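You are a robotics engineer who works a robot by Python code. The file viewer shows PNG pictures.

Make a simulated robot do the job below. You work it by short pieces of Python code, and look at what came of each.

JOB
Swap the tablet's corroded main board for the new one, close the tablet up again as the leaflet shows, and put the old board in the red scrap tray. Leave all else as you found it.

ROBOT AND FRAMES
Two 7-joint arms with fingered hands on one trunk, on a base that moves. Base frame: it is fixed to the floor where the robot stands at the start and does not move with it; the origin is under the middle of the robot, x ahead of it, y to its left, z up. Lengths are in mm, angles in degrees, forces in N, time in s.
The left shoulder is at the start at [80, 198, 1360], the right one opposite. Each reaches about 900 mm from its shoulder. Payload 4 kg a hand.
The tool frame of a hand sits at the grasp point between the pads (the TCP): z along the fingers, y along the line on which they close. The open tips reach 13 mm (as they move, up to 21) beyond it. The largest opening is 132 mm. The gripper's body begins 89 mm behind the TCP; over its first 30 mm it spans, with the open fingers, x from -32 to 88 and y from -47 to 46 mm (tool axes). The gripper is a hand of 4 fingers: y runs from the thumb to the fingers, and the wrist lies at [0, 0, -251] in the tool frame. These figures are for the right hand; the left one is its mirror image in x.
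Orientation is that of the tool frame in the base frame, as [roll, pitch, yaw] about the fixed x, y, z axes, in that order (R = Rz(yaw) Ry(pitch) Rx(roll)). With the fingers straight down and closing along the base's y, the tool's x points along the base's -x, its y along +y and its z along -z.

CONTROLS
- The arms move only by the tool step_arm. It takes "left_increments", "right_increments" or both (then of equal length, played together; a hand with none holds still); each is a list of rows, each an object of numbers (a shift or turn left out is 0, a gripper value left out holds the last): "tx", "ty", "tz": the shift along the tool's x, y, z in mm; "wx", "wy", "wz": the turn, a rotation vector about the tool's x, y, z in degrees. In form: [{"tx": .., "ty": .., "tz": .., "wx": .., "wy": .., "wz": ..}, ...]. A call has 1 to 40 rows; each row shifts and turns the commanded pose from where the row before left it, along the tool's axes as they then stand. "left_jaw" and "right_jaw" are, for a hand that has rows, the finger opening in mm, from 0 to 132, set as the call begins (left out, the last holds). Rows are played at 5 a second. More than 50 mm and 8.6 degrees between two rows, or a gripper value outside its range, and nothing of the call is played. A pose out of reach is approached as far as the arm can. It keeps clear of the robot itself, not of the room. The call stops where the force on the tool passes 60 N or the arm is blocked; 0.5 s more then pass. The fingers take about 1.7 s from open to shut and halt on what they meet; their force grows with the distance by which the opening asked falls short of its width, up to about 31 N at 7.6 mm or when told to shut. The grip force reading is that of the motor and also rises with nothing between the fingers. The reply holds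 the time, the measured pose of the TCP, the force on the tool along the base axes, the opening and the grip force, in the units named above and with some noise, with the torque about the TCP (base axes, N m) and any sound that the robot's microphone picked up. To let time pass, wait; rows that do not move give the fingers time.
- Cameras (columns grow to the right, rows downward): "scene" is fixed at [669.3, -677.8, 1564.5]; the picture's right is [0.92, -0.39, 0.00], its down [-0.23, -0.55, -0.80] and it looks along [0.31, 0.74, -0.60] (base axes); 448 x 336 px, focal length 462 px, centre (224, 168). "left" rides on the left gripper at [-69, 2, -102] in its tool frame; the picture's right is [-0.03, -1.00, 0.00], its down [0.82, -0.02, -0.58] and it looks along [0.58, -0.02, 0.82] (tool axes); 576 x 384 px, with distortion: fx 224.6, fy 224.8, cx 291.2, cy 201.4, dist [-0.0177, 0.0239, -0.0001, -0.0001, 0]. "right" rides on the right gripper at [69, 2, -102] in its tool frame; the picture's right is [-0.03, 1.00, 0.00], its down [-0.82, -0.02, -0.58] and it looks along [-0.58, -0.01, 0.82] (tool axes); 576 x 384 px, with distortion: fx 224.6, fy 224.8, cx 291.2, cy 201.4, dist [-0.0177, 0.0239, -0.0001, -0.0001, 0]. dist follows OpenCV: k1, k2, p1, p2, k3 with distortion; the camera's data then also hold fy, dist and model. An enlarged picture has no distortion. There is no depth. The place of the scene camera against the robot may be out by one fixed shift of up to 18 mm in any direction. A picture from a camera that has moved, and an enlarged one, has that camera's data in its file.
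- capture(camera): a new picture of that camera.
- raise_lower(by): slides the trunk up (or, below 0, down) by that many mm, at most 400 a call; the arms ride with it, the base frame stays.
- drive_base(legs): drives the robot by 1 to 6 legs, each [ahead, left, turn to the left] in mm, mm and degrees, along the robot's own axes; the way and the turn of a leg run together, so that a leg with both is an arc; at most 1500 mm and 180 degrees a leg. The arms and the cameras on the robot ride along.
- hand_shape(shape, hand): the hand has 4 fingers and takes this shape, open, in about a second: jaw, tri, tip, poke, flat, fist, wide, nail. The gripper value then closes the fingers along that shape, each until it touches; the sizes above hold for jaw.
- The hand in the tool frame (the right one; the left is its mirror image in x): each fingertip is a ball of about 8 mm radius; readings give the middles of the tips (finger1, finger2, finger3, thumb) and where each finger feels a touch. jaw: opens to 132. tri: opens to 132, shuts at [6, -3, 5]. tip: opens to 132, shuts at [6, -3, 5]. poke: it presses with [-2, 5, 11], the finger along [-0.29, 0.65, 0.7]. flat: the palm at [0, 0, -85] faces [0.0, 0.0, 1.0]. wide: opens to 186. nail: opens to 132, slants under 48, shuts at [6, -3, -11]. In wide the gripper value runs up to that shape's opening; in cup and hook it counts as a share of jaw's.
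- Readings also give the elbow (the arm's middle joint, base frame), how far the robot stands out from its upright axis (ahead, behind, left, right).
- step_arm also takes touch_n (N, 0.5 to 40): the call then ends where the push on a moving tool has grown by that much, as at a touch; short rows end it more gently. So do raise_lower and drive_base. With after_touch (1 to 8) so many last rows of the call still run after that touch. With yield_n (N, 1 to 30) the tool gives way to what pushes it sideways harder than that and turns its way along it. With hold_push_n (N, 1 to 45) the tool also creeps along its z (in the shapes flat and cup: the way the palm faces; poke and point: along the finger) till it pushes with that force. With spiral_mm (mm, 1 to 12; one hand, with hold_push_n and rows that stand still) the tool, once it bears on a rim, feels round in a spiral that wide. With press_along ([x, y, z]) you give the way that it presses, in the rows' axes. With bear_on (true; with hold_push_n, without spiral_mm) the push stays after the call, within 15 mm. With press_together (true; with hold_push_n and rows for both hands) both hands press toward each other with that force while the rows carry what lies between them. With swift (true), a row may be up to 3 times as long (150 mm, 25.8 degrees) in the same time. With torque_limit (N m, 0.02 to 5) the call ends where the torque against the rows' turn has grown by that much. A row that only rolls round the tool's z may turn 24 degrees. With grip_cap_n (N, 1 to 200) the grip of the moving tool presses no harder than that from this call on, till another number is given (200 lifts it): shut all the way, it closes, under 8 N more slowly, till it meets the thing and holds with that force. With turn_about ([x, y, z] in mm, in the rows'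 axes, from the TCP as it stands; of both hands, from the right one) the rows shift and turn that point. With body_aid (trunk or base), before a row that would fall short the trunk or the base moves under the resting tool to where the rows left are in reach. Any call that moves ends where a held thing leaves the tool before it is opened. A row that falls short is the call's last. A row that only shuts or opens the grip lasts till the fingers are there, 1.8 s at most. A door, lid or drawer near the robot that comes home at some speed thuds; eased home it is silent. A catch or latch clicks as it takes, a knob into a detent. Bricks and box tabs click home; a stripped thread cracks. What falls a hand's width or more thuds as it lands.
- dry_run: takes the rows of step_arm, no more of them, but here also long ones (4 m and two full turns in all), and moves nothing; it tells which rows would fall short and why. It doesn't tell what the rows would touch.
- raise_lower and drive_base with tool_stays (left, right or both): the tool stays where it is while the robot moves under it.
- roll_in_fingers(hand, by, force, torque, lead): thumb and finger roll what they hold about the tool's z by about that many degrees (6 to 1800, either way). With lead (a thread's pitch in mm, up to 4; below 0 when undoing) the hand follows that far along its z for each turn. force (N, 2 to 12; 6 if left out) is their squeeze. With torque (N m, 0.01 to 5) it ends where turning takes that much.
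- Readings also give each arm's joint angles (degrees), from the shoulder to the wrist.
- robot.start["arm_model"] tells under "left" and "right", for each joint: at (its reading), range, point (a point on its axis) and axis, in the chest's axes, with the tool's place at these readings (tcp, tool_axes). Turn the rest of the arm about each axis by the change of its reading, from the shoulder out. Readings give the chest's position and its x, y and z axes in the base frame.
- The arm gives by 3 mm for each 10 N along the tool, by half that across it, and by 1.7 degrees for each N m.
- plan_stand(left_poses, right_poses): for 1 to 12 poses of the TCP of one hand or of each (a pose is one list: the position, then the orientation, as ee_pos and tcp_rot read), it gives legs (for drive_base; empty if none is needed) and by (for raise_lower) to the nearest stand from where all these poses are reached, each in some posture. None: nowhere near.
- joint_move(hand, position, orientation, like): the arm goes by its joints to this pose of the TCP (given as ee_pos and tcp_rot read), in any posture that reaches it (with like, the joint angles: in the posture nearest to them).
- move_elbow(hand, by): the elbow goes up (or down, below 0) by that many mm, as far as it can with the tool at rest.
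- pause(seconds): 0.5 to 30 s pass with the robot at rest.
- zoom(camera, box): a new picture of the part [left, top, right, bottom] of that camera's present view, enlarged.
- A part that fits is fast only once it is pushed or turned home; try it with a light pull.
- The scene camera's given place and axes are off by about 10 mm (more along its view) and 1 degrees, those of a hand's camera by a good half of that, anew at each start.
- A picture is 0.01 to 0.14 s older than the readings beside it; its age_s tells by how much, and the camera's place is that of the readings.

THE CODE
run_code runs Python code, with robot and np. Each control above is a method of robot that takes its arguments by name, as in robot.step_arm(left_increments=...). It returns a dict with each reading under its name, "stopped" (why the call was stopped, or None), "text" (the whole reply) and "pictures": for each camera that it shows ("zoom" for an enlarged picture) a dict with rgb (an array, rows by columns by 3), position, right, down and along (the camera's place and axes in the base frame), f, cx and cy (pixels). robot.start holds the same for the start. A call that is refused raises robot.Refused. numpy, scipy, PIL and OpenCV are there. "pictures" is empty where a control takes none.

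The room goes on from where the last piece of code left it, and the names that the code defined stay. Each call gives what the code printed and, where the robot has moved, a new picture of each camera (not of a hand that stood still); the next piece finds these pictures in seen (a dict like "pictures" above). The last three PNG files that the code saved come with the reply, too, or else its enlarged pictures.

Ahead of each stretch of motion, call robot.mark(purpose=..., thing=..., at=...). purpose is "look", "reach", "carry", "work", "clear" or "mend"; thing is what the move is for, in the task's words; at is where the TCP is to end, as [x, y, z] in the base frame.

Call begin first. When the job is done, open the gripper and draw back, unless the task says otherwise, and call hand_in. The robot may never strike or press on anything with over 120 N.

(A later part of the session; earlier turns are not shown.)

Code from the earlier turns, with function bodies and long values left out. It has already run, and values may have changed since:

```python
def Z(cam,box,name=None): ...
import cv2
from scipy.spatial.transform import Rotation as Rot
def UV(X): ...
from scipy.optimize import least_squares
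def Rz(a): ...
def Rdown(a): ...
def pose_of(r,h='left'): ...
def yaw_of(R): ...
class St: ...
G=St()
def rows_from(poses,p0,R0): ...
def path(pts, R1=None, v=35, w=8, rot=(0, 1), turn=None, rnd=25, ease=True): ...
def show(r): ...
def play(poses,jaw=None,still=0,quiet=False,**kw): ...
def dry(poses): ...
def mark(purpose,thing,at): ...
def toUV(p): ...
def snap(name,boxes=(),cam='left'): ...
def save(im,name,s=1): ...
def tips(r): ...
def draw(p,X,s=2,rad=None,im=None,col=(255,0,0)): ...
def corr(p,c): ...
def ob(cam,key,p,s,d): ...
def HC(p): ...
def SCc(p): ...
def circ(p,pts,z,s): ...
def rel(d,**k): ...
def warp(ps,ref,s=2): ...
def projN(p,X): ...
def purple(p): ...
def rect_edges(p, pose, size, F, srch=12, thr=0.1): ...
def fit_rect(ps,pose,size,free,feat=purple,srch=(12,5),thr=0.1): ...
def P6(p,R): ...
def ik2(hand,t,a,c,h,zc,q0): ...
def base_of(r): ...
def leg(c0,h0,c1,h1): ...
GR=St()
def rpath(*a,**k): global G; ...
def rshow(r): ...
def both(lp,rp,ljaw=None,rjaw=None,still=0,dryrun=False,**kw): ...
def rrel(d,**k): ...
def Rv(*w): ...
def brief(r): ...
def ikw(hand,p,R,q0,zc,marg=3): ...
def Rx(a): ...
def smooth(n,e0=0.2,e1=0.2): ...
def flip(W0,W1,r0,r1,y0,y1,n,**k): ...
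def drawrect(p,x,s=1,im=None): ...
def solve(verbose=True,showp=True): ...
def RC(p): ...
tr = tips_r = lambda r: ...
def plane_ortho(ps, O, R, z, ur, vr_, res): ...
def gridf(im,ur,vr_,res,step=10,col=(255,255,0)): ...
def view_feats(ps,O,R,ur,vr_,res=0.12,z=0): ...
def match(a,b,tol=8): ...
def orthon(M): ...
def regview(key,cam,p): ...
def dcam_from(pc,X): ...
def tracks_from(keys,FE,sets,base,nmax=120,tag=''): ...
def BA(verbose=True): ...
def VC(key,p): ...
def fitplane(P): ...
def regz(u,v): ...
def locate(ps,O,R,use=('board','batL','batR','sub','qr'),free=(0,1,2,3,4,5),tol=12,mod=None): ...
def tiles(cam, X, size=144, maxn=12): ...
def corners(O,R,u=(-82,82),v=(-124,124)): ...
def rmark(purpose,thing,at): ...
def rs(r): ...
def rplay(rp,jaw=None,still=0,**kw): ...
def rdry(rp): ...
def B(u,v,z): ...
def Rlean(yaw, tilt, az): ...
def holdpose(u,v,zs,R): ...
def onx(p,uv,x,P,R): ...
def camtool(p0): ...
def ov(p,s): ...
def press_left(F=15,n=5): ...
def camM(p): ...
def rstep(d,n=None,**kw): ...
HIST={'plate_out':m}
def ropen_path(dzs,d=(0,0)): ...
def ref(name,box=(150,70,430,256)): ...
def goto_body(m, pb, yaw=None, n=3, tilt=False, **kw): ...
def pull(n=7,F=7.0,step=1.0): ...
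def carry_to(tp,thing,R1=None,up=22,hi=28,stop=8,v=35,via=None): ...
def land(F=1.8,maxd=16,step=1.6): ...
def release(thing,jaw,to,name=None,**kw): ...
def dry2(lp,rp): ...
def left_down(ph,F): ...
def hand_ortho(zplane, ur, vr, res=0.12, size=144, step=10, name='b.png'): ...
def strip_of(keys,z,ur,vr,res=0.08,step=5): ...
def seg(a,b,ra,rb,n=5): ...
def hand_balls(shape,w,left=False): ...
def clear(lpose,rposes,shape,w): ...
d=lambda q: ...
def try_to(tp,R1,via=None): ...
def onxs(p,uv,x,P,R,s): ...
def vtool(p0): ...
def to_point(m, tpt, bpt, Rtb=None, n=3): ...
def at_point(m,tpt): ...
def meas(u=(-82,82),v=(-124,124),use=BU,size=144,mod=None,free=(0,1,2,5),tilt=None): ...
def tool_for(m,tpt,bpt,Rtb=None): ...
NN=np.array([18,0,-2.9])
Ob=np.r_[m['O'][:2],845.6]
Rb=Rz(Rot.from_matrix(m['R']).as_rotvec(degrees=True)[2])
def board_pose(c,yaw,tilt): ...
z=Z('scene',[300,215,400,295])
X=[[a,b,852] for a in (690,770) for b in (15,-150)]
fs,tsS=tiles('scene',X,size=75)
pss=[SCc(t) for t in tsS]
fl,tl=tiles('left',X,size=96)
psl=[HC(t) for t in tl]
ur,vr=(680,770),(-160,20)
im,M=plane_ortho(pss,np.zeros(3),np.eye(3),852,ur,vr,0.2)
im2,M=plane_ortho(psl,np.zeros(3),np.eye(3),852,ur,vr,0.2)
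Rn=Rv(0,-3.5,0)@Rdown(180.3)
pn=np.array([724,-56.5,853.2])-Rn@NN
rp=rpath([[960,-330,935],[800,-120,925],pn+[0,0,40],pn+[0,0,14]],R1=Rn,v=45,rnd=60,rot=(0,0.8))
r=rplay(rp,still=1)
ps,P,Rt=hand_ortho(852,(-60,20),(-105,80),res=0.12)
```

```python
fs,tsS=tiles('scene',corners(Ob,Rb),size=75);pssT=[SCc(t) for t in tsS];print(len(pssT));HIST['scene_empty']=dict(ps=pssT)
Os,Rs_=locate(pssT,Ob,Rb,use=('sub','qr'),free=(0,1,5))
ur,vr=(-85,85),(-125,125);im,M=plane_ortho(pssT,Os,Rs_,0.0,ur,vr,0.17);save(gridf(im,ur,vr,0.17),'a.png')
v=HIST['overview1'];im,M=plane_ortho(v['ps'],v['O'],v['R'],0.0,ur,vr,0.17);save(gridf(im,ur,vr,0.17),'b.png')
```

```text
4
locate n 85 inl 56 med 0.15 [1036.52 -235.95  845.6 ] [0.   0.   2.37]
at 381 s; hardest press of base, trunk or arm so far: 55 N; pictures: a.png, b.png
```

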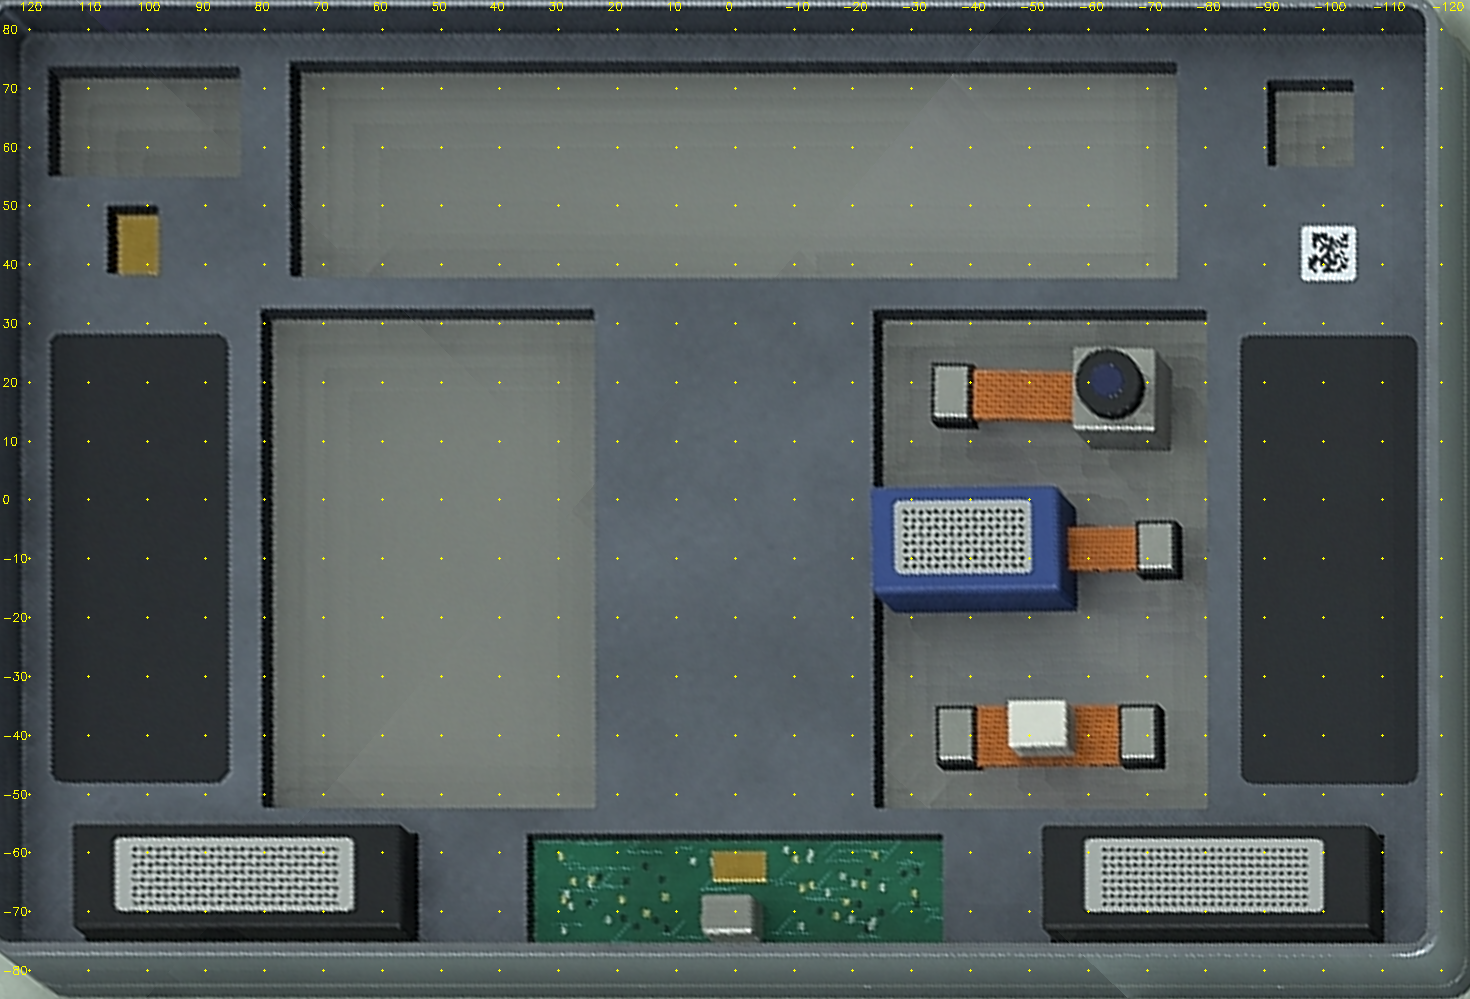

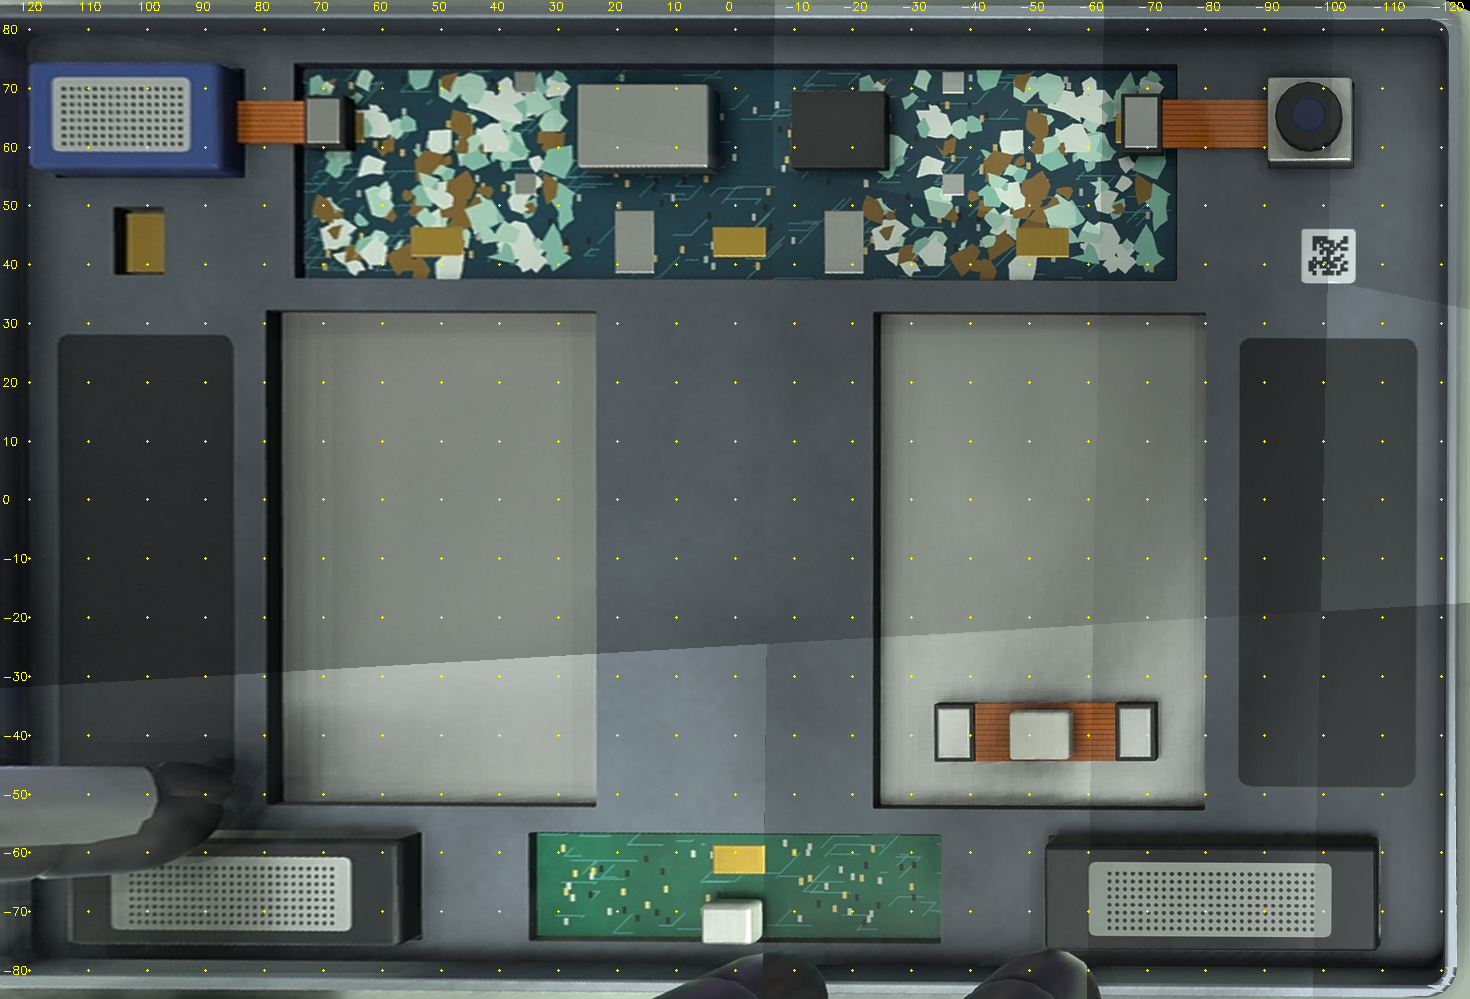

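```python
from scipy.ndimage import gaussian_filter1d,map_coordinates
def rect(name,u0,u1,v0,v1,z,out=True,mar=1.5,skip=''):
    # edges: (name,axis,value,lo,hi,z,side); side = sign of the direction in which the clean side lies
    s=1 if out else -1
    E=[(name+'.u0',0,u0,v0+mar,v1-mar,z,-s),(name+'.u1',0,u1,v0+mar,v1-mar,z,s),(name+'.v0',1,v0,u0+mar,u1-mar,z,-s),(name+'.v1',1,v1,u0+mar,u1-mar,z,s)]
    return [e for e in E if e[0].split('.')[1] not in skip.split()]
def edge_obs(ps,O,R,E,srch=1.2,ds=2.0,thr=14,occ=None,first=0.35):
    out=[];t=np.arange(-srch-0.3,srch+0.3001,0.04);o=ps[0]['position']
    for ei,(nm,ax,val,lo,hi,z,side) in enumerate(E):
        n=max(2,int((hi-lo)/ds)+1)
        for s in np.linspace(lo,hi,n):
            c=np.zeros(3);c[ax]=val;c[1-ax]=s;c[2]=z;nv=np.zeros(3);nv[ax]=-side;al=np.zeros(3);al[1-ax]=1
            Xc=O+R@c
            if occ is not None:
                d=Xc-o;L=np.linalg.norm(d);d/=L;q=occ[0]-o;tt=q@d
                if ((np.linalg.norm(q-tt[:,None]*d,axis=1)<occ[1])&(tt<L)&(tt>30)).any(): continue
            X=(c+t[:,None,None]*nv+np.linspace(-0.6,0.6,7)[None,:,None]*al)@R.T+O
            best=None
            for p in ps:
                if (Xc-o)@p['along']<=0: continue
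                uv=projN(p,X[[0,0,-1,-1],[0,-1,0,-1]]);H,W=p['rgb'].shape[:2]
                mg=min(uv[:,0].min(),uv[:,1].min(),W-uv[:,0].max(),H-uv[:,1].max())
                if mg>2 and (best is None or mg>best[0]): best=(mg,p)
            if best is None: continue
            p=best[1];uv=(projN(p,X)-.5).astype(np.float32)
            pr=cv2.remap(p['rgb'],uv[...,0],uv[...,1],cv2.INTER_CUBIC).astype(float).mean(1)
            g=np.linalg.norm(gaussian_filter1d(pr,1.6,axis=0,order=1),axis=1)/0.04*0.25
            g[:7]=0;g[-7:]=0
            k=[i for i in range(8,len(g)-8) if g[i]>=g[i-1] and g[i]>g[i+1] and g[i]>max(thr,first*g.max())]
            if not k: continue
            i=k[0];dd=(g[i-1]-g[i+1])/(2*(g[i-1]-2*g[i]+g[i+1]));Xe=O+R@(c+(t[i]+0.04*dd)*nv)
            out.append((ei,(Xe-o)/np.linalg.norm(Xe-o),s))
    return out
def edge_res(o,obs,E,O,R,vals=None):
    D=np.array([b[1] for b in obs])@R;oo=R.T@(o-O);idx=np.array([b[0] for b in obs])
    z=np.array([e[5] for e in E])[idx];ax=np.array([e[1] for e in E])[idx];val=(np.array([e[2] for e in E]) if vals is None else vals)[idx]
    X=oo+D*((z-oo[2])/D[:,2])[:,None];return X[np.arange(len(obs)),ax]-val
def edge_fit(ps,O,R,E,free=(0,1,2,3,4,5),srch=(2.0,0.7),prior=(5,5,5,1,1,3),c0=(0,0,0),quiet=False,**kw):
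    o=ps[0]['position'];O0,R0=O.copy(),R.copy();c0=np.array(c0,float);x=np.zeros(6)
    def un(y):
        x=np.zeros(6);x[list(free)]=y;R_=Rv(*x[3:])@R0;return O0+x[:3]+R0@c0-R_@c0,R_
    y=np.zeros(len(free));pw=0.15/np.array(prior,float)[list(free)]
    for s in srch:
        obs=edge_obs(ps,*un(y),E,srch=s,**kw)
        f=lambda y:np.r_[edge_res(o,obs,E,*un(y)),y*pw]
        y=least_squares(f,y,loss='soft_l1',f_scale=0.2).x;sol=least_squares(f,y,loss='cauchy',f_scale=0.08);y=sol.x
    O_,R_=un(y);e=edge_res(o,obs,E,O_,R_)
    if not quiet: print('edges n',len(e),'inl',(abs(e)<0.15).sum(),'med %.3f'%np.median(abs(e)),O_,Rot.from_matrix(R_).as_rotvec(degrees=True))
    return O_,R_,obs,e
def edge_report(E,obs,e):
    idx=np.array([b[0] for b in obs]);print(' '.join('%s:%+.2f(%d)'%(E[i][0],np.median(e[idx==i]),(idx==i).sum()) for i in sorted(set(idx))))
FR=rect('batL',-52.3,32.3,23.7,80.3,0)+rect('batR',-52.3,32.3,-80.3,-23.7,0)+rect('brd',37.7,74.3,-75.3,75.3,0)+rect('spk',54.7,73.3,83.7,116.3,0)+rect('cam',56.7,71.3,-105.3,-90.7,0)+rect('sfx',38.4,49.6,97.7,106,0)+rect('padL',-48,28,86,116,0,mar=3)+rect('padR',-48,28,-116,-86,0,mar=3)+rect('qr',37.3,46.6,-105.5,-96.2,0,mar=1.5)+rect('sub',-75.3,-56.7,-35.3,35.3,0,skip='u0')
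O1s,R1s,obs,e=edge_fit(pssT,Os,Rs_,FR,free=(0,1,5));edge_report(FR,obs,e)
for k in ['overview1','overview2','can_hover','lflex_hover','sflex_back','cam_hover','cam_out']:
    v=HIST[k];print(k);O_,R_,obs,e=edge_fit(v['ps'],v['O'],v['R'],FR);edge_report(FR,obs,e);v['Oe'],v['Re']=O_,R_
```

```text
edges n 723 inl 467 med 0.102 [1036.59 -235.82  845.6 ] [0.   0.   2.35]
batL.u0:-0.18(24) batL.u1:+0.08(27) batL.v0:-0.02(36) batL.v1:+0.09(41) batR.u0:-0.24(12) batR.u1:-0.01(27) batR.v0:-0.10(21) batR.v1:+0.05(41) brd.u0:-0.03(65) brd.u1:+0.14(74) brd.v0:+0.07(16) brd.v1:+0.27(17) spk.u0:+0.08(3) spk.u1:+0.23(15) spk.v0:+0.24(1) spk.v1:+0.35(8) cam.u0:+0.18(1) cam.u1:+0.07(6) cam.v0:+0.07(5) cam.v1:+0.14(6) sfx.u0:-0.15(3) sfx.u1:+0.34(3) sfx.v0:+0.22(4) sfx.v1:+0.60(5) padL.u0:-0.23(13) padL.u1:+0.07(13) padL.v0:-0.07(36) padL.v1:+0.21(36) padR.u0:-0.35(13) padR.u1:-0.05(13) padR.v0:-0.23(36) padR.v1:-0.04(36) qr.u0:-0.01(4) qr.u1:-0.10(4) qr.v0:-0.08(4) qr.v1:-0.19(4) sub.u1:-0.14(34) sub.v0:-0.10(8) sub.v1:-0.06(8)
overview1
edges n 756 inl 663 med 0.031 [1035.66 -237.06  845.41] [-0.04 -0.01  2.31]
batL.u0:-0.02(27) batL.u1:+0.02(27) batL.v0:-0.03(41) batL.v1:+0.01(41) batR.u0:+0.01(27) batR.u1:+0.03(27) batR.v0:-0.01(40) batR.v1:+0.04(41) brd.u0:-0.05(74) brd.u1:+0.01(74) brd.v0:-0.01(14) brd.v1:-0.01(14) spk.u0:-0.06(15) spk.u1:+0.57(7) spk.v0:+0.01(5) spk.v1:+0.55(6) cam.u0:-0.06(6) cam.u1:-0.07(2) cam.v0:+0.02(6) cam.v1:+0.03(6) sfx.u0:-0.20(3) sfx.u1:+0.21(3) sfx.v0:-0.06(5) sfx.v1:+0.24(5) padL.u1:+0.01(13) padL.v0:-0.19(35) padL.v1:+0.06(29) padR.u0:-0.11(13) padR.u1:+0.02(13) padR.v0:-0.20(36) padR.v1:+0.02(36) qr.u0:+0.03(4) qr.u1:-0.11(4) qr.v0:-0.09(4) qr.v1:-0.17(4) sub.u1:+0.10(34) sub.v0:+0.06(7) sub.v1:+0.06(8)
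overview2
edges n 608 inl 497 med 0.052 [1035.15 -234.99  844.5 ] [ 0.05 -0.02  2.37]
batL.u0:-0.33(11) batL.u1:-0.07(27) batL.v0:-0.06(16) batL.v1:-0.00(26) batR.u0:+0.09(25) batR.u1:-0.09(27) batR.v0:+0.01(41) batR.v1:+0.07(16) brd.u0:-0.01(74) brd.u1:+0.01(32) brd.v0:-0.00(14) brd.v1:-0.02(17) spk.u0:-0.02(9) spk.u1:+0.02(15) spk.v0:+0.01(5) spk.v1:-0.01(8) cam.u0:+0.19(4) cam.u1:+0.34(6) cam.v0:+0.01(1) cam.v1:+0.25(6) sfx.u0:-0.16(3) sfx.u1:+0.29(3) sfx.v0:-0.09(5) sfx.v1:+0.33(5) padL.u0:-0.16(12) padL.u1:+0.05(13) padL.v0:-0.21(25) padL.v1:+0.07(33) padR.u0:-0.05(13) padR.u1:+0.03(13) padR.v0:-0.14(36) padR.v1:+0.05(36) qr.u0:+0.04(4) qr.u1:-0.10(4) qr.v0:-0.05(4) qr.v1:-0.14(4) sub.u1:+0.21(8) sub.v0:-0.01(7)
can_hover
edges n 388 inl 357 med 0.034 [1035.38 -238.44  844.51] [-0.11 -0.1   2.43]
batL.u1:+0.04(27) batL.v0:-0.04(12) batL.v1:+0.02(13) batR.u1:+0.04(27) batR.v0:-0.01(15) batR.v1:+0.05(14) brd.u0:-0.05(74) brd.u1:+0.03(22) brd.v0:+0.00(17) brd.v1:+0.01(14) spk.u0:-0.04(14) spk.u1:+0.04(15) spk.v0:-0.07(7) spk.v1:+0.01(8) cam.u0:-0.03(5) cam.u1:+0.02(6) cam.v0:+0.02(6) cam.v1:+0.09(6) sfx.u0:-0.26(3) sfx.u1:+0.24(3) sfx.v0:-0.08(5) sfx.v1:+0.31(5) padL.u1:+0.01(13) padL.v0:-0.25(11) padL.v1:+0.01(10) padR.u1:+0.01(9) padR.v1:-0.00(11) qr.u0:+0.03(4) qr.u1:-0.11(4) qr.v0:-0.12(4) qr.v1:-0.20(4)
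lflex_hover
edges n 362 inl 302 med 0.036 [1029.2  -236.48  846.32] [ 0.02 -0.03  2.68]
batL.u0:-0.03(9) batL.u1:+0.06(16) batL.v0:-0.04(33) batL.v1:+0.05(30) batR.u0:-0.03(18) batR.u1:+0.05(20) batR.v1:+0.02(41) brd.u0:-0.02(43) brd.u1:+0.00(48) brd.v1:+0.05(5) spk.u0:-0.02(11) spk.u1:+0.03(1) spk.v0:-0.03(2) sfx.u0:-0.20(3) sfx.u1:+0.24(3) sfx.v1:+0.58(5) padL.u0:-0.18(12) padL.u1:+0.03(10) padL.v0:-0.18(28) sub.u1:+0.05(16) sub.v0:+0.15(8)
sflex_back
edges n 373 inl 314 med 0.041 [1035.77 -235.83  845.66] [ 0.11 -0.15  2.24]
batL.u0:-0.06(9) batL.u1:-0.04(27) batL.v0:-0.04(12) batL.v1:+0.07(13) batR.u0:-0.10(15) batR.u1:+0.12(16) batR.v1:-0.00(41) brd.u0:-0.01(66) brd.u1:+0.00(53) brd.v1:-0.23(2) spk.u0:-0.04(9) spk.u1:+0.63(7) spk.v1:-0.50(2) sfx.u0:-0.19(3) sfx.u1:+0.25(3) sfx.v1:+0.21(5) padL.u0:-0.19(4) padL.u1:+0.05(13) padL.v0:+0.03(6) padL.v1:+0.02(23) sub.u1:+0.05(34) sub.v0:+0.24(8) sub.v1:-0.63(2)
cam_hover
edges n 237 inl 210 med 0.039 [1035.   -237.58  844.89] [ 0.04 -0.04  2.44]
batL.u1:+0.09(2) batL.v0:-0.22(1) batR.u1:+0.05(27) batR.v0:+0.01(11) batR.v1:-0.01(11) brd.u0:-0.03(53) brd.u1:+0.00(50) brd.v0:+0.03(11) cam.u0:-0.08(6) cam.u1:+0.80(4) cam.v0:+0.05(6) cam.v1:-0.33(6) padR.u1:+0.01(13) padR.v0:-0.17(10) padR.v1:+0.05(10) qr.u0:+0.02(4) qr.u1:-0.13(4) qr.v0:-0.07(4) qr.v1:-0.16(4)
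cam_out
edges n 217 inl 199 med 0.030 [1035.17 -237.08  845.89] [ 0.09 -0.08  2.69]
batR.u1:+0.05(27) batR.v0:+0.07(11) batR.v1:-0.02(10) brd.u0:-0.03(49) brd.u1:+0.00(48) brd.v0:-0.00(13) cam.u0:-0.07(4) cam.u1:-0.64(1) cam.v0:+0.07(4) cam.v1:+0.10(4) padR.u1:+0.01(13) padR.v0:-0.15(9) padR.v1:+0.06(8) qr.u0:+0.02(4) qr.u1:-0.13(4) qr.v0:-0.06(4) qr.v1:-0.15(4)
at 381 s; hardest press of base, trunk or arm so far: 55 N; pictures: none, as the robot has not moved
```

```python
f=robot.capture(camera='right')['pictures']['right'];save(f,'a.png',2)
s=robot.capture(camera='scene')['pictures']['scene'];save(s,'c.png',2)
ps,P,Rt=hand_ortho(851.2,(-62,8),(-100,70),res=0.15)
```

```text
tool [744.48 -53.53 860.74] yaw 179.66
at 381 s; hardest press of base, trunk or arm so far: 55 N; pictures: a.png, c.png, b.png
```

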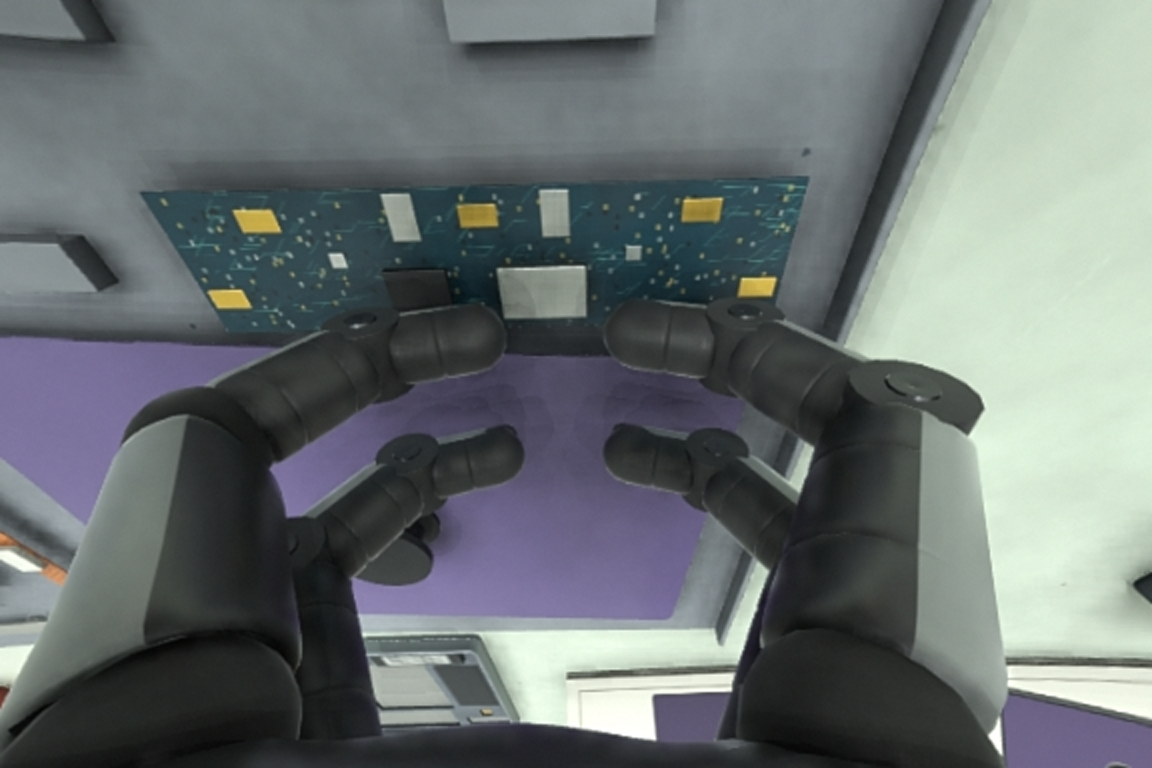

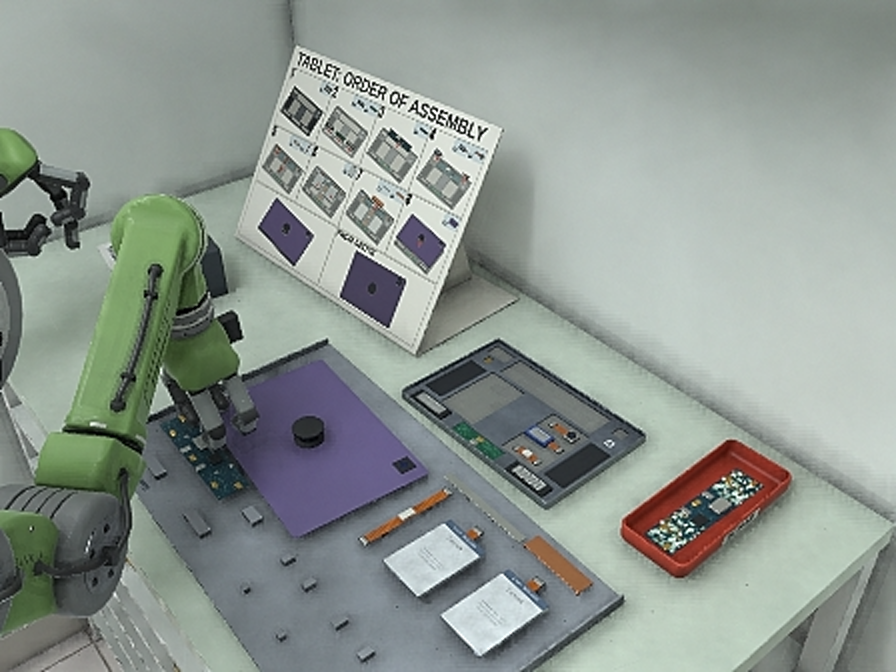

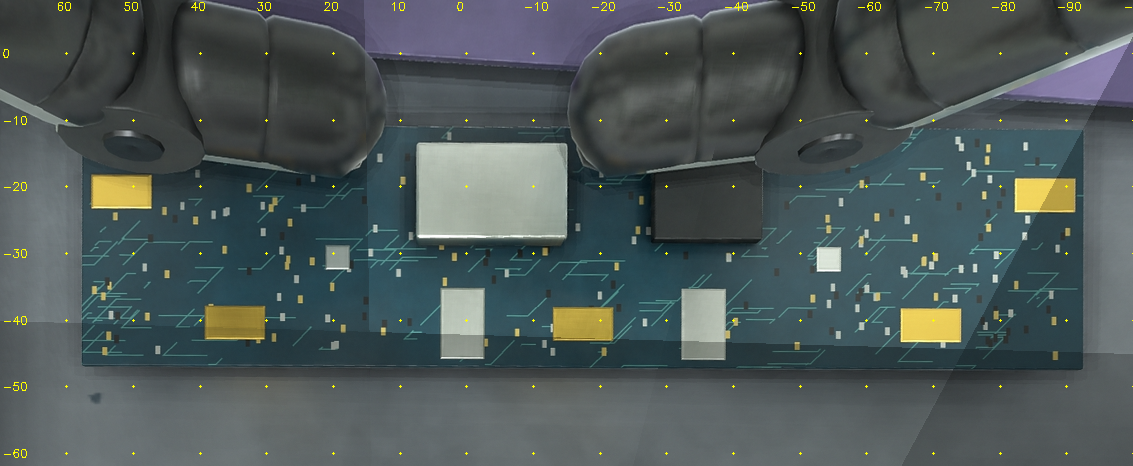

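```python
m=HIST['board_grip'];print(m['pb'],yaw_of(m['Rb']),m['Rb'][:2,2]*57.3)
save(m['full'],'a.png',2)
im,M=plane_ortho(m['ps'],m['O'],m['R'],-1.1,(20,90),(-90,90),0.15);save(gridf(im,(20,90),(-90,90),0.15),'b.png')
save(HIST['board_out_img']['z'],'c.png')
for k in ['board_seated','board_out_img','old_park']:
    r=HIST[k]['r'];print(k,pose_of(r,'right')[0],HIST[k]['cmd'][0],r['right_fingertips'],r.get('right_opening'))
print(G.last['text'])
```

```text
[81.33 14.48 -0.97] 179.79056794156952 [ 2.57 -0.02]
board_seated [1117.05 -220.33  844.2 ] [1114.27 -220.03  841.9 ] [[17.2, 16.2, -9.8], [-17.8, 6.0, -11.8], [-17.9, -6.6, -12.6], [19.4, -15.4, -9.5]] None
board_out_img [1116.94 -218.85  852.3 ] [1114.27 -220.03  851.9 ] [[17.2, 16.2, -9.8], [-17.8, 6.0, -11.8], [-17.9, -6.6, -12.6], [18.6, -15.2, -9.9]] None
old_park [1099.68 -491.76  857.9 ] [1099.68 -491.76  857.9 ] [[17.2, 16.2, -9.8], [-17.8, 6.0, -11.8], [-17.9, -6.6, -12.6], [20.3, -15.2, -10.4]] None
time_s: 381.4
left_ee_pos: [624.7, 356.6, 1018.2]
left_tcp_rot: [-151.3, -5.8, -84.0]
left_ft_force: [-0.2, 0.0, 0.6]
left_ft_torque: [0.01, 0.06, -0.01]
left_grip_width: 0.0
left_grip_force: 0.0
left_shape: poke
left_fingertips: [[-17.9, 10.9, -32.4], [17.7, 10.8, -32.6], [17.7, -11.3, -32.6], [-0.4, -0.6, 6.0]]
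left_joint angles: [3.9, -26.4, 78.5, 88.3, 131.5, 162.6, -93.8]
left_elbow: [343.5, 211.3, 1025.2]
right_ee_pos: [732.3, 147.7, 862.8]
right_tcp_rot: [-179.9, 3.7, -164.7]
right_ft_force: [0.1, 0.0, 0.1]
right_ft_torque: [0.0, 0.0, -0.03]
right_grip_width: 21.7
right_grip_force: 0.1
right_shape: nail
right_fingertips: [[17.9, 19.7, -10.0], [-17.8, 18.6, -10.4], [-17.4, -18.9, -10.3], [18.3, -18.8, -10.7]]
right_joint angles: [-18.7, -27.0, 64.7, 82.3, 105.5, 160.9, 60.8]
right_elbow: [566.4, -97.8, 992.3]
right joints allow a turn about the tool's z of: [110.0, -250.0]
trunk travel left (down, up): [-641.0, 199.0]
robot x, y, heading: [350.0, -47.7, 40.7]
stands out: [504.0, 275.0, 275.0, 292.0]
chest position: [352.8, -46.4, 1251.5]
chest axes: [[0.7625, 0.647, -0.0015], [-0.647, 0.7625, -0.0002], [0.001, 0.0011, 1.0]]
hardest press of base, trunk or arm so far: 55 N
stops so far: 3
at 381 s; hardest press of base, trunk or arm so far: 55 N; pictures: a.png, b.png, c.png
```

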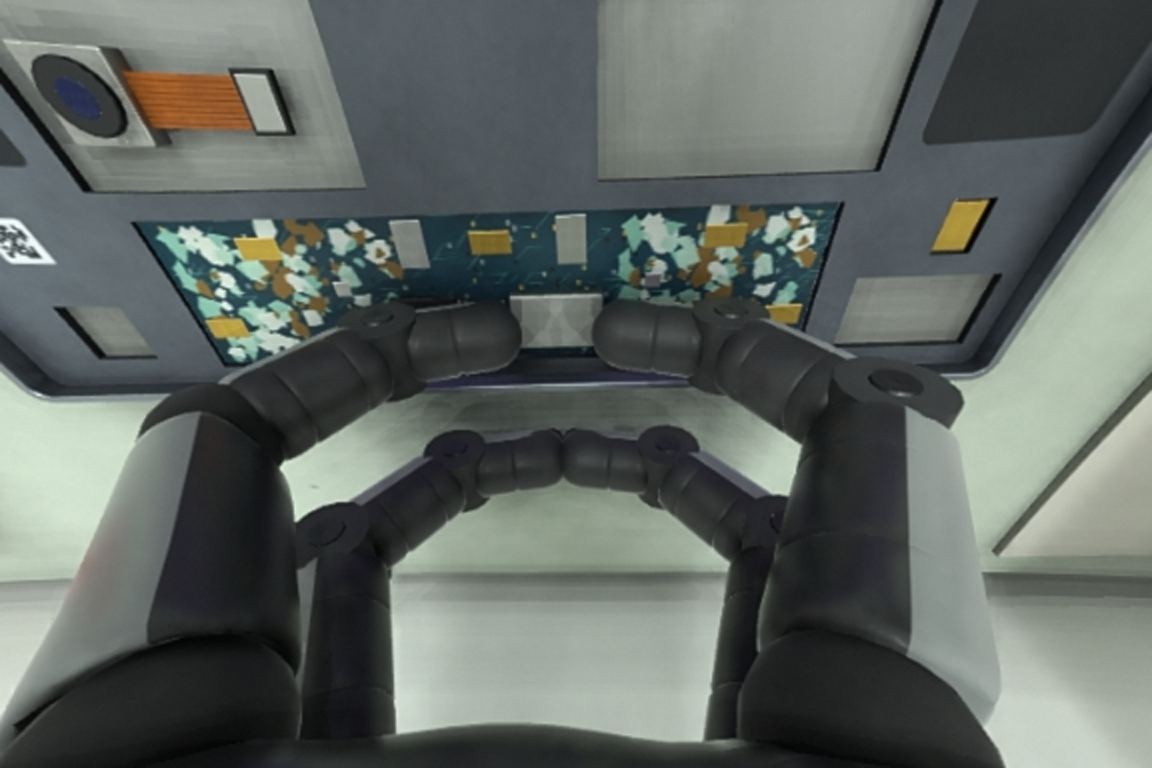

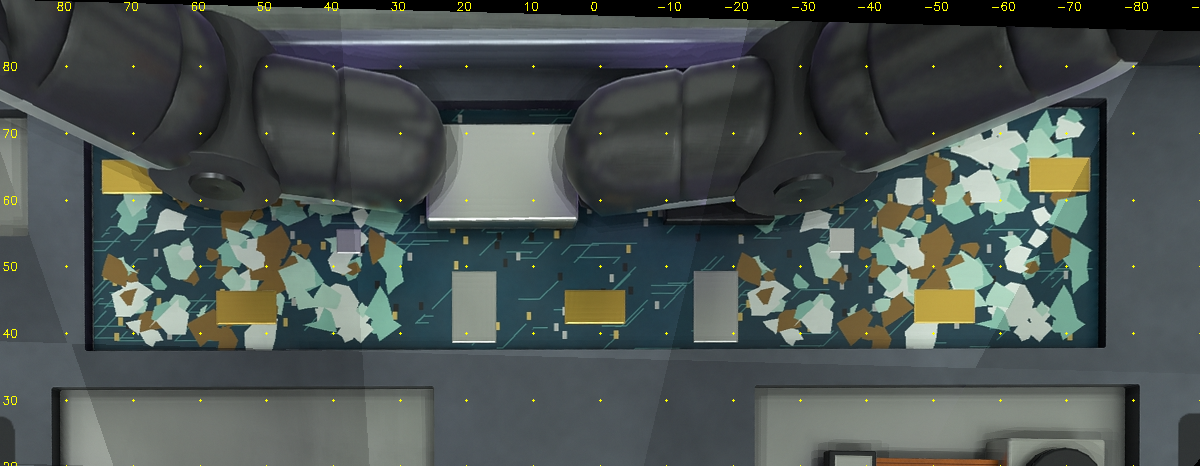

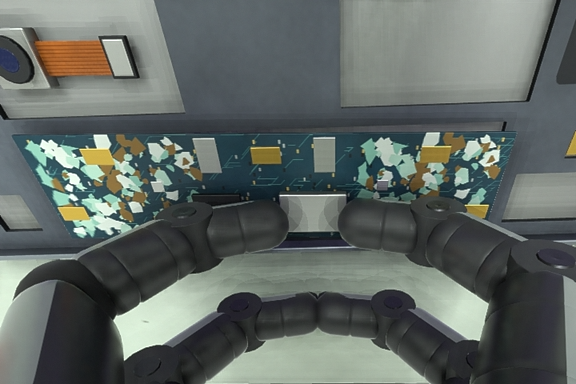

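```python
for k in ['strip_seated','spk_seated','cam_seated','board_seated','board_out_img','old_park']:
    r=HIST[k]['r'];print(k,r['chest position'] if 'chest position' in r else [x for x in r.keys()],UV(r['right_elbow']),pose_of(r,'right')[0]-HIST[k]['cmd'][0])
O0=np.array([P[0]-29.2,P[1]-17.3,851.2]);R0=Rz(-0.1)
EB0=rect('b',-18,18,-75,75,0,skip='u1')+[('b.u1',0,18,-73,-58,0,1),('b.u1',0,18,8,24,0,1)]
On,Rnb,obs,e=edge_fit(ps,O0,R0,EB0,free=(0,1,2,5));edge_report(EB0,obs,e)
im,M=plane_ortho(ps,On,Rnb,0,(-22,22),(-80,80),0.12);save(gridf(im,(-22,22),(-80,80),0.12,step=5),'b.png')
print(Rnb.T@(P-On))
```

```text
strip_seated [354.0, -47.4, 1225.0] [ 769.74 -264.01 1100.1 ] [ 0.02 -0.92  2.45]
spk_seated [351.8, -47.1, 1226.2] [ 789.8  -213.01 1123.8 ] [ 0.76  0.58 -0.1 ]
cam_seated [349.5, -48.0, 1227.7] [ 800.96 -305.25 1119.9 ] [0. 0. 0.]
board_seated [351.1, -48.0, 1227.8] [ 801.81 -252.04 1126.1 ] [ 2.78 -0.3   2.3 ]
board_out_img [351.5, -48.1, 1227.8] [ 802.49 -251.09 1121.9 ] [2.67 1.18 0.4 ]
old_park [354.7, -46.8, 1232.1] [ 790.07 -339.28 1098.7 ] [0. 0. 0.]
edges n 123 inl 113 med 0.040 [715.21 -70.91 851.32] [ 0.    0.   -0.23]
b.u0:+0.00(74) b.v0:+0.01(17) b.v1:-0.00(15) b.u1:+0.00(8) b.u1:+0.20(9)
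[29.2  17.49  9.42]
at 381 s; hardest press of base, trunk or arm so far: 55 N; pictures: b.png
```

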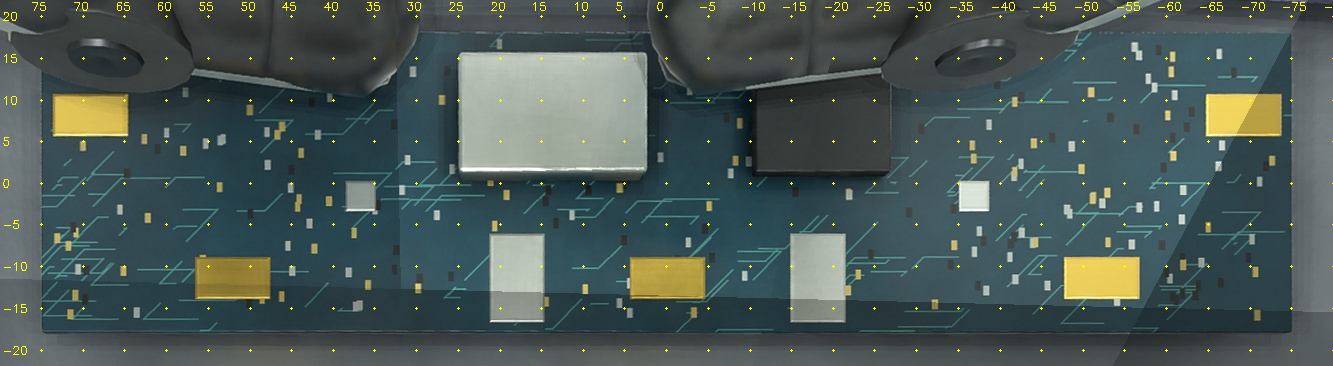

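```python
def calib(E,ps,O,R,srch=0.7):
    obs=edge_obs(ps,O,R,E,srch=srch,ds=1.0);e=edge_res(ps[0]['position'],obs,E,O,R);idx=np.array([b[0] for b in obs]);out=[]
    for i,ed in enumerate(E):
        if (idx==i).sum()>=2:
            ei=e[idx==i];out.append(ed[:2]+(round(ed[2]+float(np.median(ei)),2),)+ed[3:]);print(ed[0],'%.2f->%.2f sd %.2f'%(ed[2],out[-1][2],ei.std()),end='; ')
    print();return out
zp=0.45
PD=rect('g1',5.5,10.5,64.5,73.5,zp,out=False,mar=1)+rect('g2',5.5,10.5,-73.5,-64.5,zp,out=False,mar=1)+rect('g3',-14,-9,47.5,56.5,zp,out=False,mar=1)+rect('g4',-14,-9,-56.5,-47.5,zp,out=False,mar=1)+rect('g5',-14,-9,-4.5,4.5,zp,out=False,mar=1)+rect('w1',-16.7,-6.3,14.8,21.2,zp,out=False,mar=1)+rect('w2',-16.7,-6.3,-21.2,-14.8,zp,out=False,mar=1)
PD=calib(PD,ps,On,Rnb)
EB=rect('b',-18,18,-75,75,0,skip='u1')+[('b.u1',0,18,-73,-58,0,1)]+PD
O1,R1,obs,e=edge_fit(ps,On,Rnb,EB);edge_report(EB,obs,e)
Rt_b=Rnb.T@Rt;print(Rnb.T@(P-On),yaw_of(Rt_b),Rt_b[:2,2]*57.3)
tgt=np.array([25.2,14.3,0.45]);d=On+Rnb@tgt-P;print(d)
rp=[(GR.p+[d[0]*a,d[1]*a,d[2]*b],GR.R) for a,b in [(0.45,0.15),(0.85,0.4),(1,0.65),(1,0.85)]]
rmark('reach','new main board',GR.p+d)
r=rplay(rp,still=1)
def measB(O=None,R=None,free=(0,1,2,3,4,5),srch=(2.0,0.7),size=144):
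    O=On if O is None else O;R=Rnb if R is None else R
    full,ts=tiles('right',corners(O,R,(-22,22),(-80,80)),size=size);ps=[RC(t) for t in ts];P,Rt=vtool(ts[0])
    O_,R_,obs,e=edge_fit(ps,O,R,EB,free=free,srch=srch)
    print('tool in board',R_.T@(P-O_),'yaw %.2f'%yaw_of(R_.T@Rt),(R_.T@Rt)[:2,2]*57.3);return dict(ps=ps,O=O_,R=R_,P=P,Rt=Rt,pb=R_.T@(P-O_),Rb=R_.T@Rt,full=RC(full))
mb=measB(free=(0,1,2,5));print(r['right_fingertips'])
z=ref('new_pre');save(z,'a.png',2)
```

```text
g1.u0 5.50->5.73 sd 0.01; g1.u1 10.50->10.22 sd 0.02; g1.v0 64.50->64.47 sd 0.01; g1.v1 73.50->73.19 sd 0.01; g2.u0 5.50->5.73 sd 0.01; g2.u1 10.50->10.50 sd 0.01; g2.v0 -73.50->-73.38 sd 0.00; g2.v1 -64.50->-64.50 sd 0.14; g3.u0 -14.00->-13.73 sd 0.01; g3.u1 -9.00->-9.25 sd 0.02; g3.v0 47.50->47.46 sd 0.01; g3.v1 56.50->56.23 sd 0.10; g4.u0 -14.00->-13.73 sd 0.00; g4.u1 -9.00->-8.99 sd 0.01; g4.v0 -56.50->-56.43 sd 0.00; g4.v1 -47.50->-47.41 sd 0.00; g5.u0 -14.00->-13.72 sd 0.01; g5.u1 -9.00->-9.26 sd 0.01; g5.v0 -4.50->-4.51 sd 0.12; g5.v1 4.50->4.48 sd 0.04; w1.u0 -16.70->-16.52 sd 0.00; w1.u1 -6.30->-6.46 sd 0.01; w1.v0 14.80->14.70 sd 0.09; w1.v1 21.20->21.23 sd 0.03; w2.u0 -16.70->-16.52 sd 0.00; w2.u1 -6.30->-6.19 sd 0.01; w2.v0 -21.20->-21.29 sd 0.08; w2.v1 -14.80->-14.68 sd 0.00; 
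edges n 205 inl 199 med 0.014 [715.21 -70.91 851.32] [-0.    0.02 -0.23]
b.u0:+0.01(74) b.v0:+0.00(17) b.v1:-0.00(15) b.u1:+0.01(7) g1.u0:+0.01(4) g1.u1:-0.00(4) g1.v0:+0.00(2) g1.v1:-0.00(2) g2.u0:+0.00(4) g2.u1:+0.01(4) g2.v0:-0.01(2) g2.v1:-0.00(2) g3.u0:+0.00(4) g3.u1:+0.00(4) g3.v0:+0.00(2) g3.v1:+0.12(2) g4.u0:-0.00(4) g4.u1:-0.00(4) g4.v0:-0.00(2) g4.v1:+0.00(2) g5.u0:-0.00(4) g5.u1:-0.00(4) g5.v0:+0.14(2) g5.v1:-0.02(2) w1.u0:+0.00(3) w1.u1:+0.00(3) w1.v0:-0.00(5) w1.v1:-0.00(5) w2.u0:+0.00(3) w2.u1:+0.00(3) w2.v0:+0.00(5) w2.v1:-0.00(5)
[29.2  17.49  9.42] 179.8926898121392 [ 3.67 -0.06]
[-4.01 -3.18 -8.97]
t 382.5 | R [742.3  -57.25 855.1 ] err [ 4.16  2.33 -2.68] rerr [-0.18 -0.2  -0.51] F [-0.46  0.23 -0.3 ] T [-0.01  0.03  0.  ] w 21.7 gf 0.0 | LF [0.33 0.43 0.4 ] | touch None
edges n 200 inl 177 med 0.047 [715.43 -71.27 851.78] [ 0.    0.   -0.13]
tool in board [26.45 14.4   3.25] yaw 179.86 [ 3.82 -0.07]
[[17.9, 19.7, -10.0], [-17.8, 18.6, -10.4], [-17.4, -18.9, -10.3], [18.3, -18.8, -10.7]]
at 383 s; hardest press of base, trunk or arm so far: 55 N; pictures: scene, right, a.png
```

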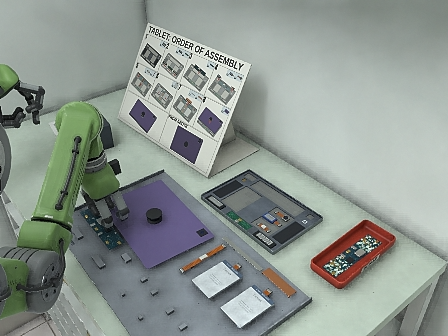

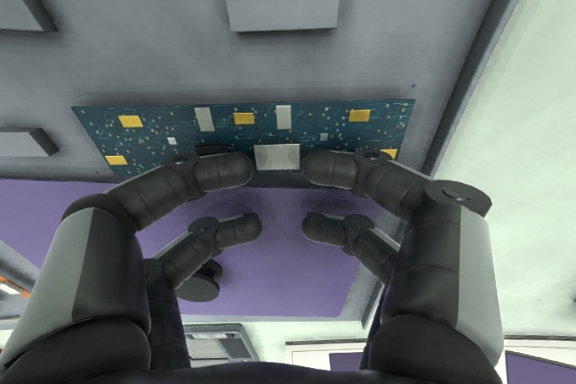

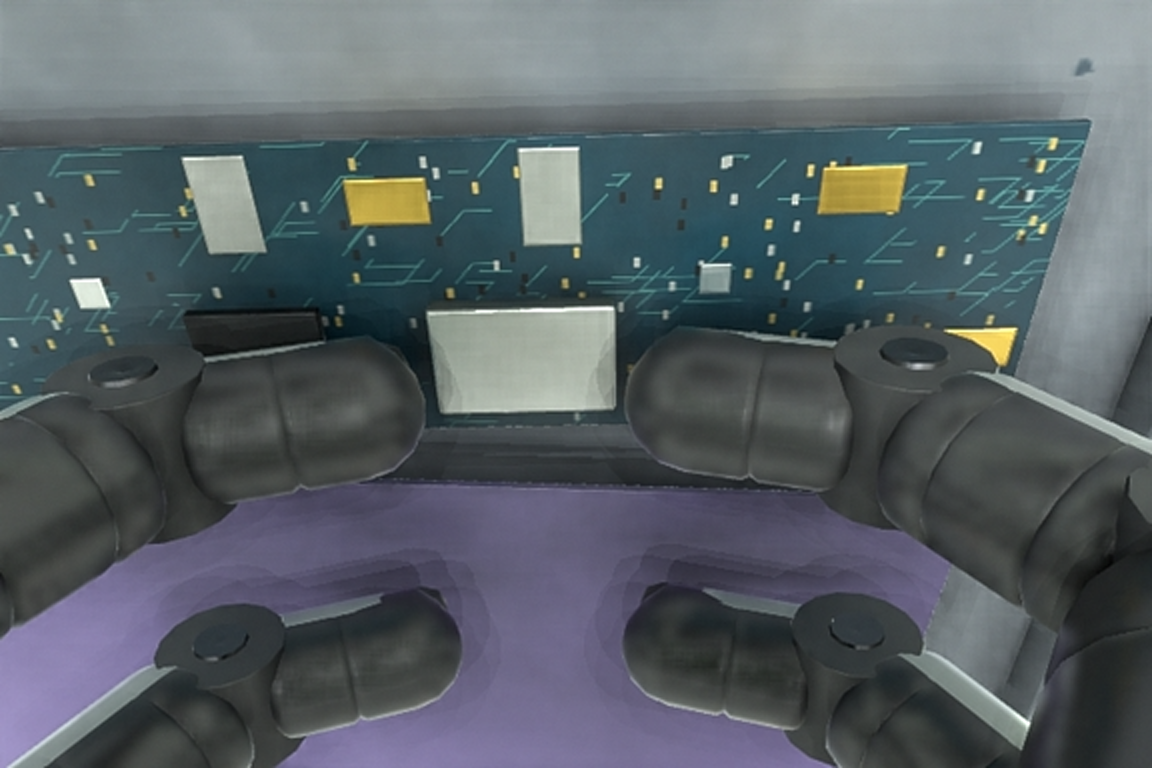

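```python
On,Rnb=mb['O'],mb['R']
d=Rnb@(tgt-mb['pb'])
r=rstep(d,n=2,still=1)
mb=measB(free=(0,1,2,5));print(r['right_fingertips'])
```

```text
t 383.3 | R [740.03 -56.83 851.2 ] err [ 3.14  2.85 -3.78] rerr [-0.08 -0.2  -0.51] F [-0.54 -0.06  0.5 ] T [-0.01  0.01  0.04] w 21.8 gf 0.1 | LF [-0.29  0.08  0.5 ] | touch [None, None, None, [18.1, -24.0, -4.5]]
edges n 194 inl 180 med 0.057 [715.4  -72.13 852.59] [ 0.    0.   -0.19]
tool in board [24.86 13.97 -0.78] yaw 179.84 [ 3.8  -0.11]
[[17.9, 19.7, -10.0], [-17.8, 18.6, -10.4], [-17.4, -18.9, -10.3], [18.3, -18.8, -10.7]]
at 383 s; hardest press of base, trunk or arm so far: 55 N; pictures: scene, right, 1667_zoom.png, 1668_zoom.png, 1669_zoom.png
```

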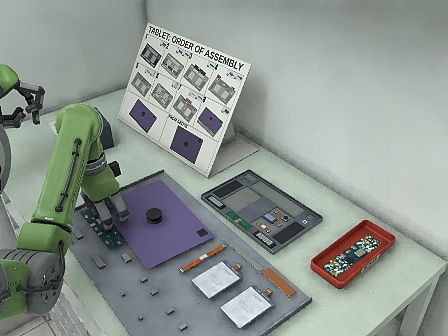

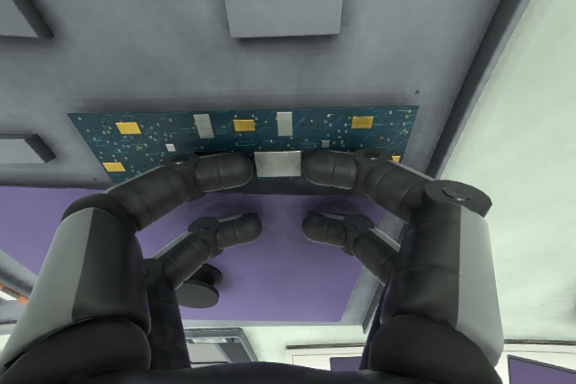

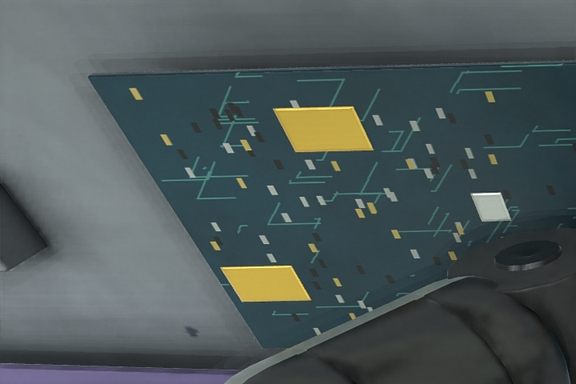

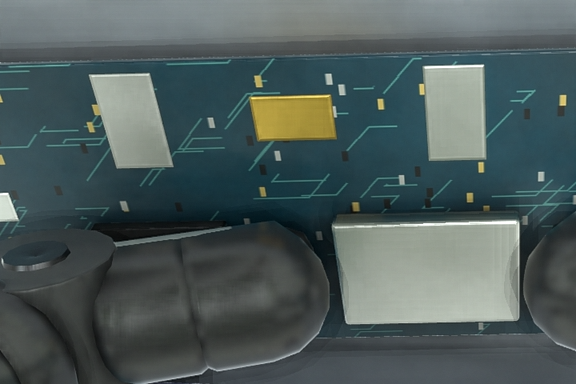

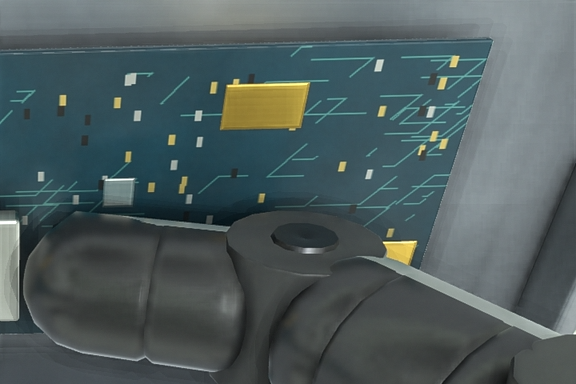

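```python
On,Rnb=mb['O'],mb['R']
r=rplay([(GR.p+[0.3,0.2,1.0],GR.R)],jaw=0,still=6,grip_cap_n=20)
print(r['right_fingertips'],r['right_grip_force'])
mb=measB()
z=ref('new_grip');save(z,'a.png',2)
```

```text
t 384.8 | R [739.52 -57.52 854.2 ] err [ 2.34  1.96 -1.78] rerr [-0.18 -0.2  -0.51] F [-0.15 -0.12  0.71] T [-0.05  0.04 -0.05] w 5.8 gf 20.3 | LF [ 0.11 -0.38  0.18] | touch [[16.2, 10.4, -3.8], None, None, [16.3, -10.7, -2.3]]
[[18.1, 15.8, -9.9], [-18.3, 5.5, -12.6], [-18.1, -5.3, -11.7], [17.7, -16.1, -9.6]] 20.3
edges n 200 inl 181 med 0.039 [714.77 -73.06 852.14] [-0.07 -0.09  0.37]
tool in board [24.85 14.05  1.01] yaw 179.37 [ 3.53 -0.15]
at 385 s; hardest press of base, trunk or arm so far: 55 N; pictures: scene, right, a.png
```

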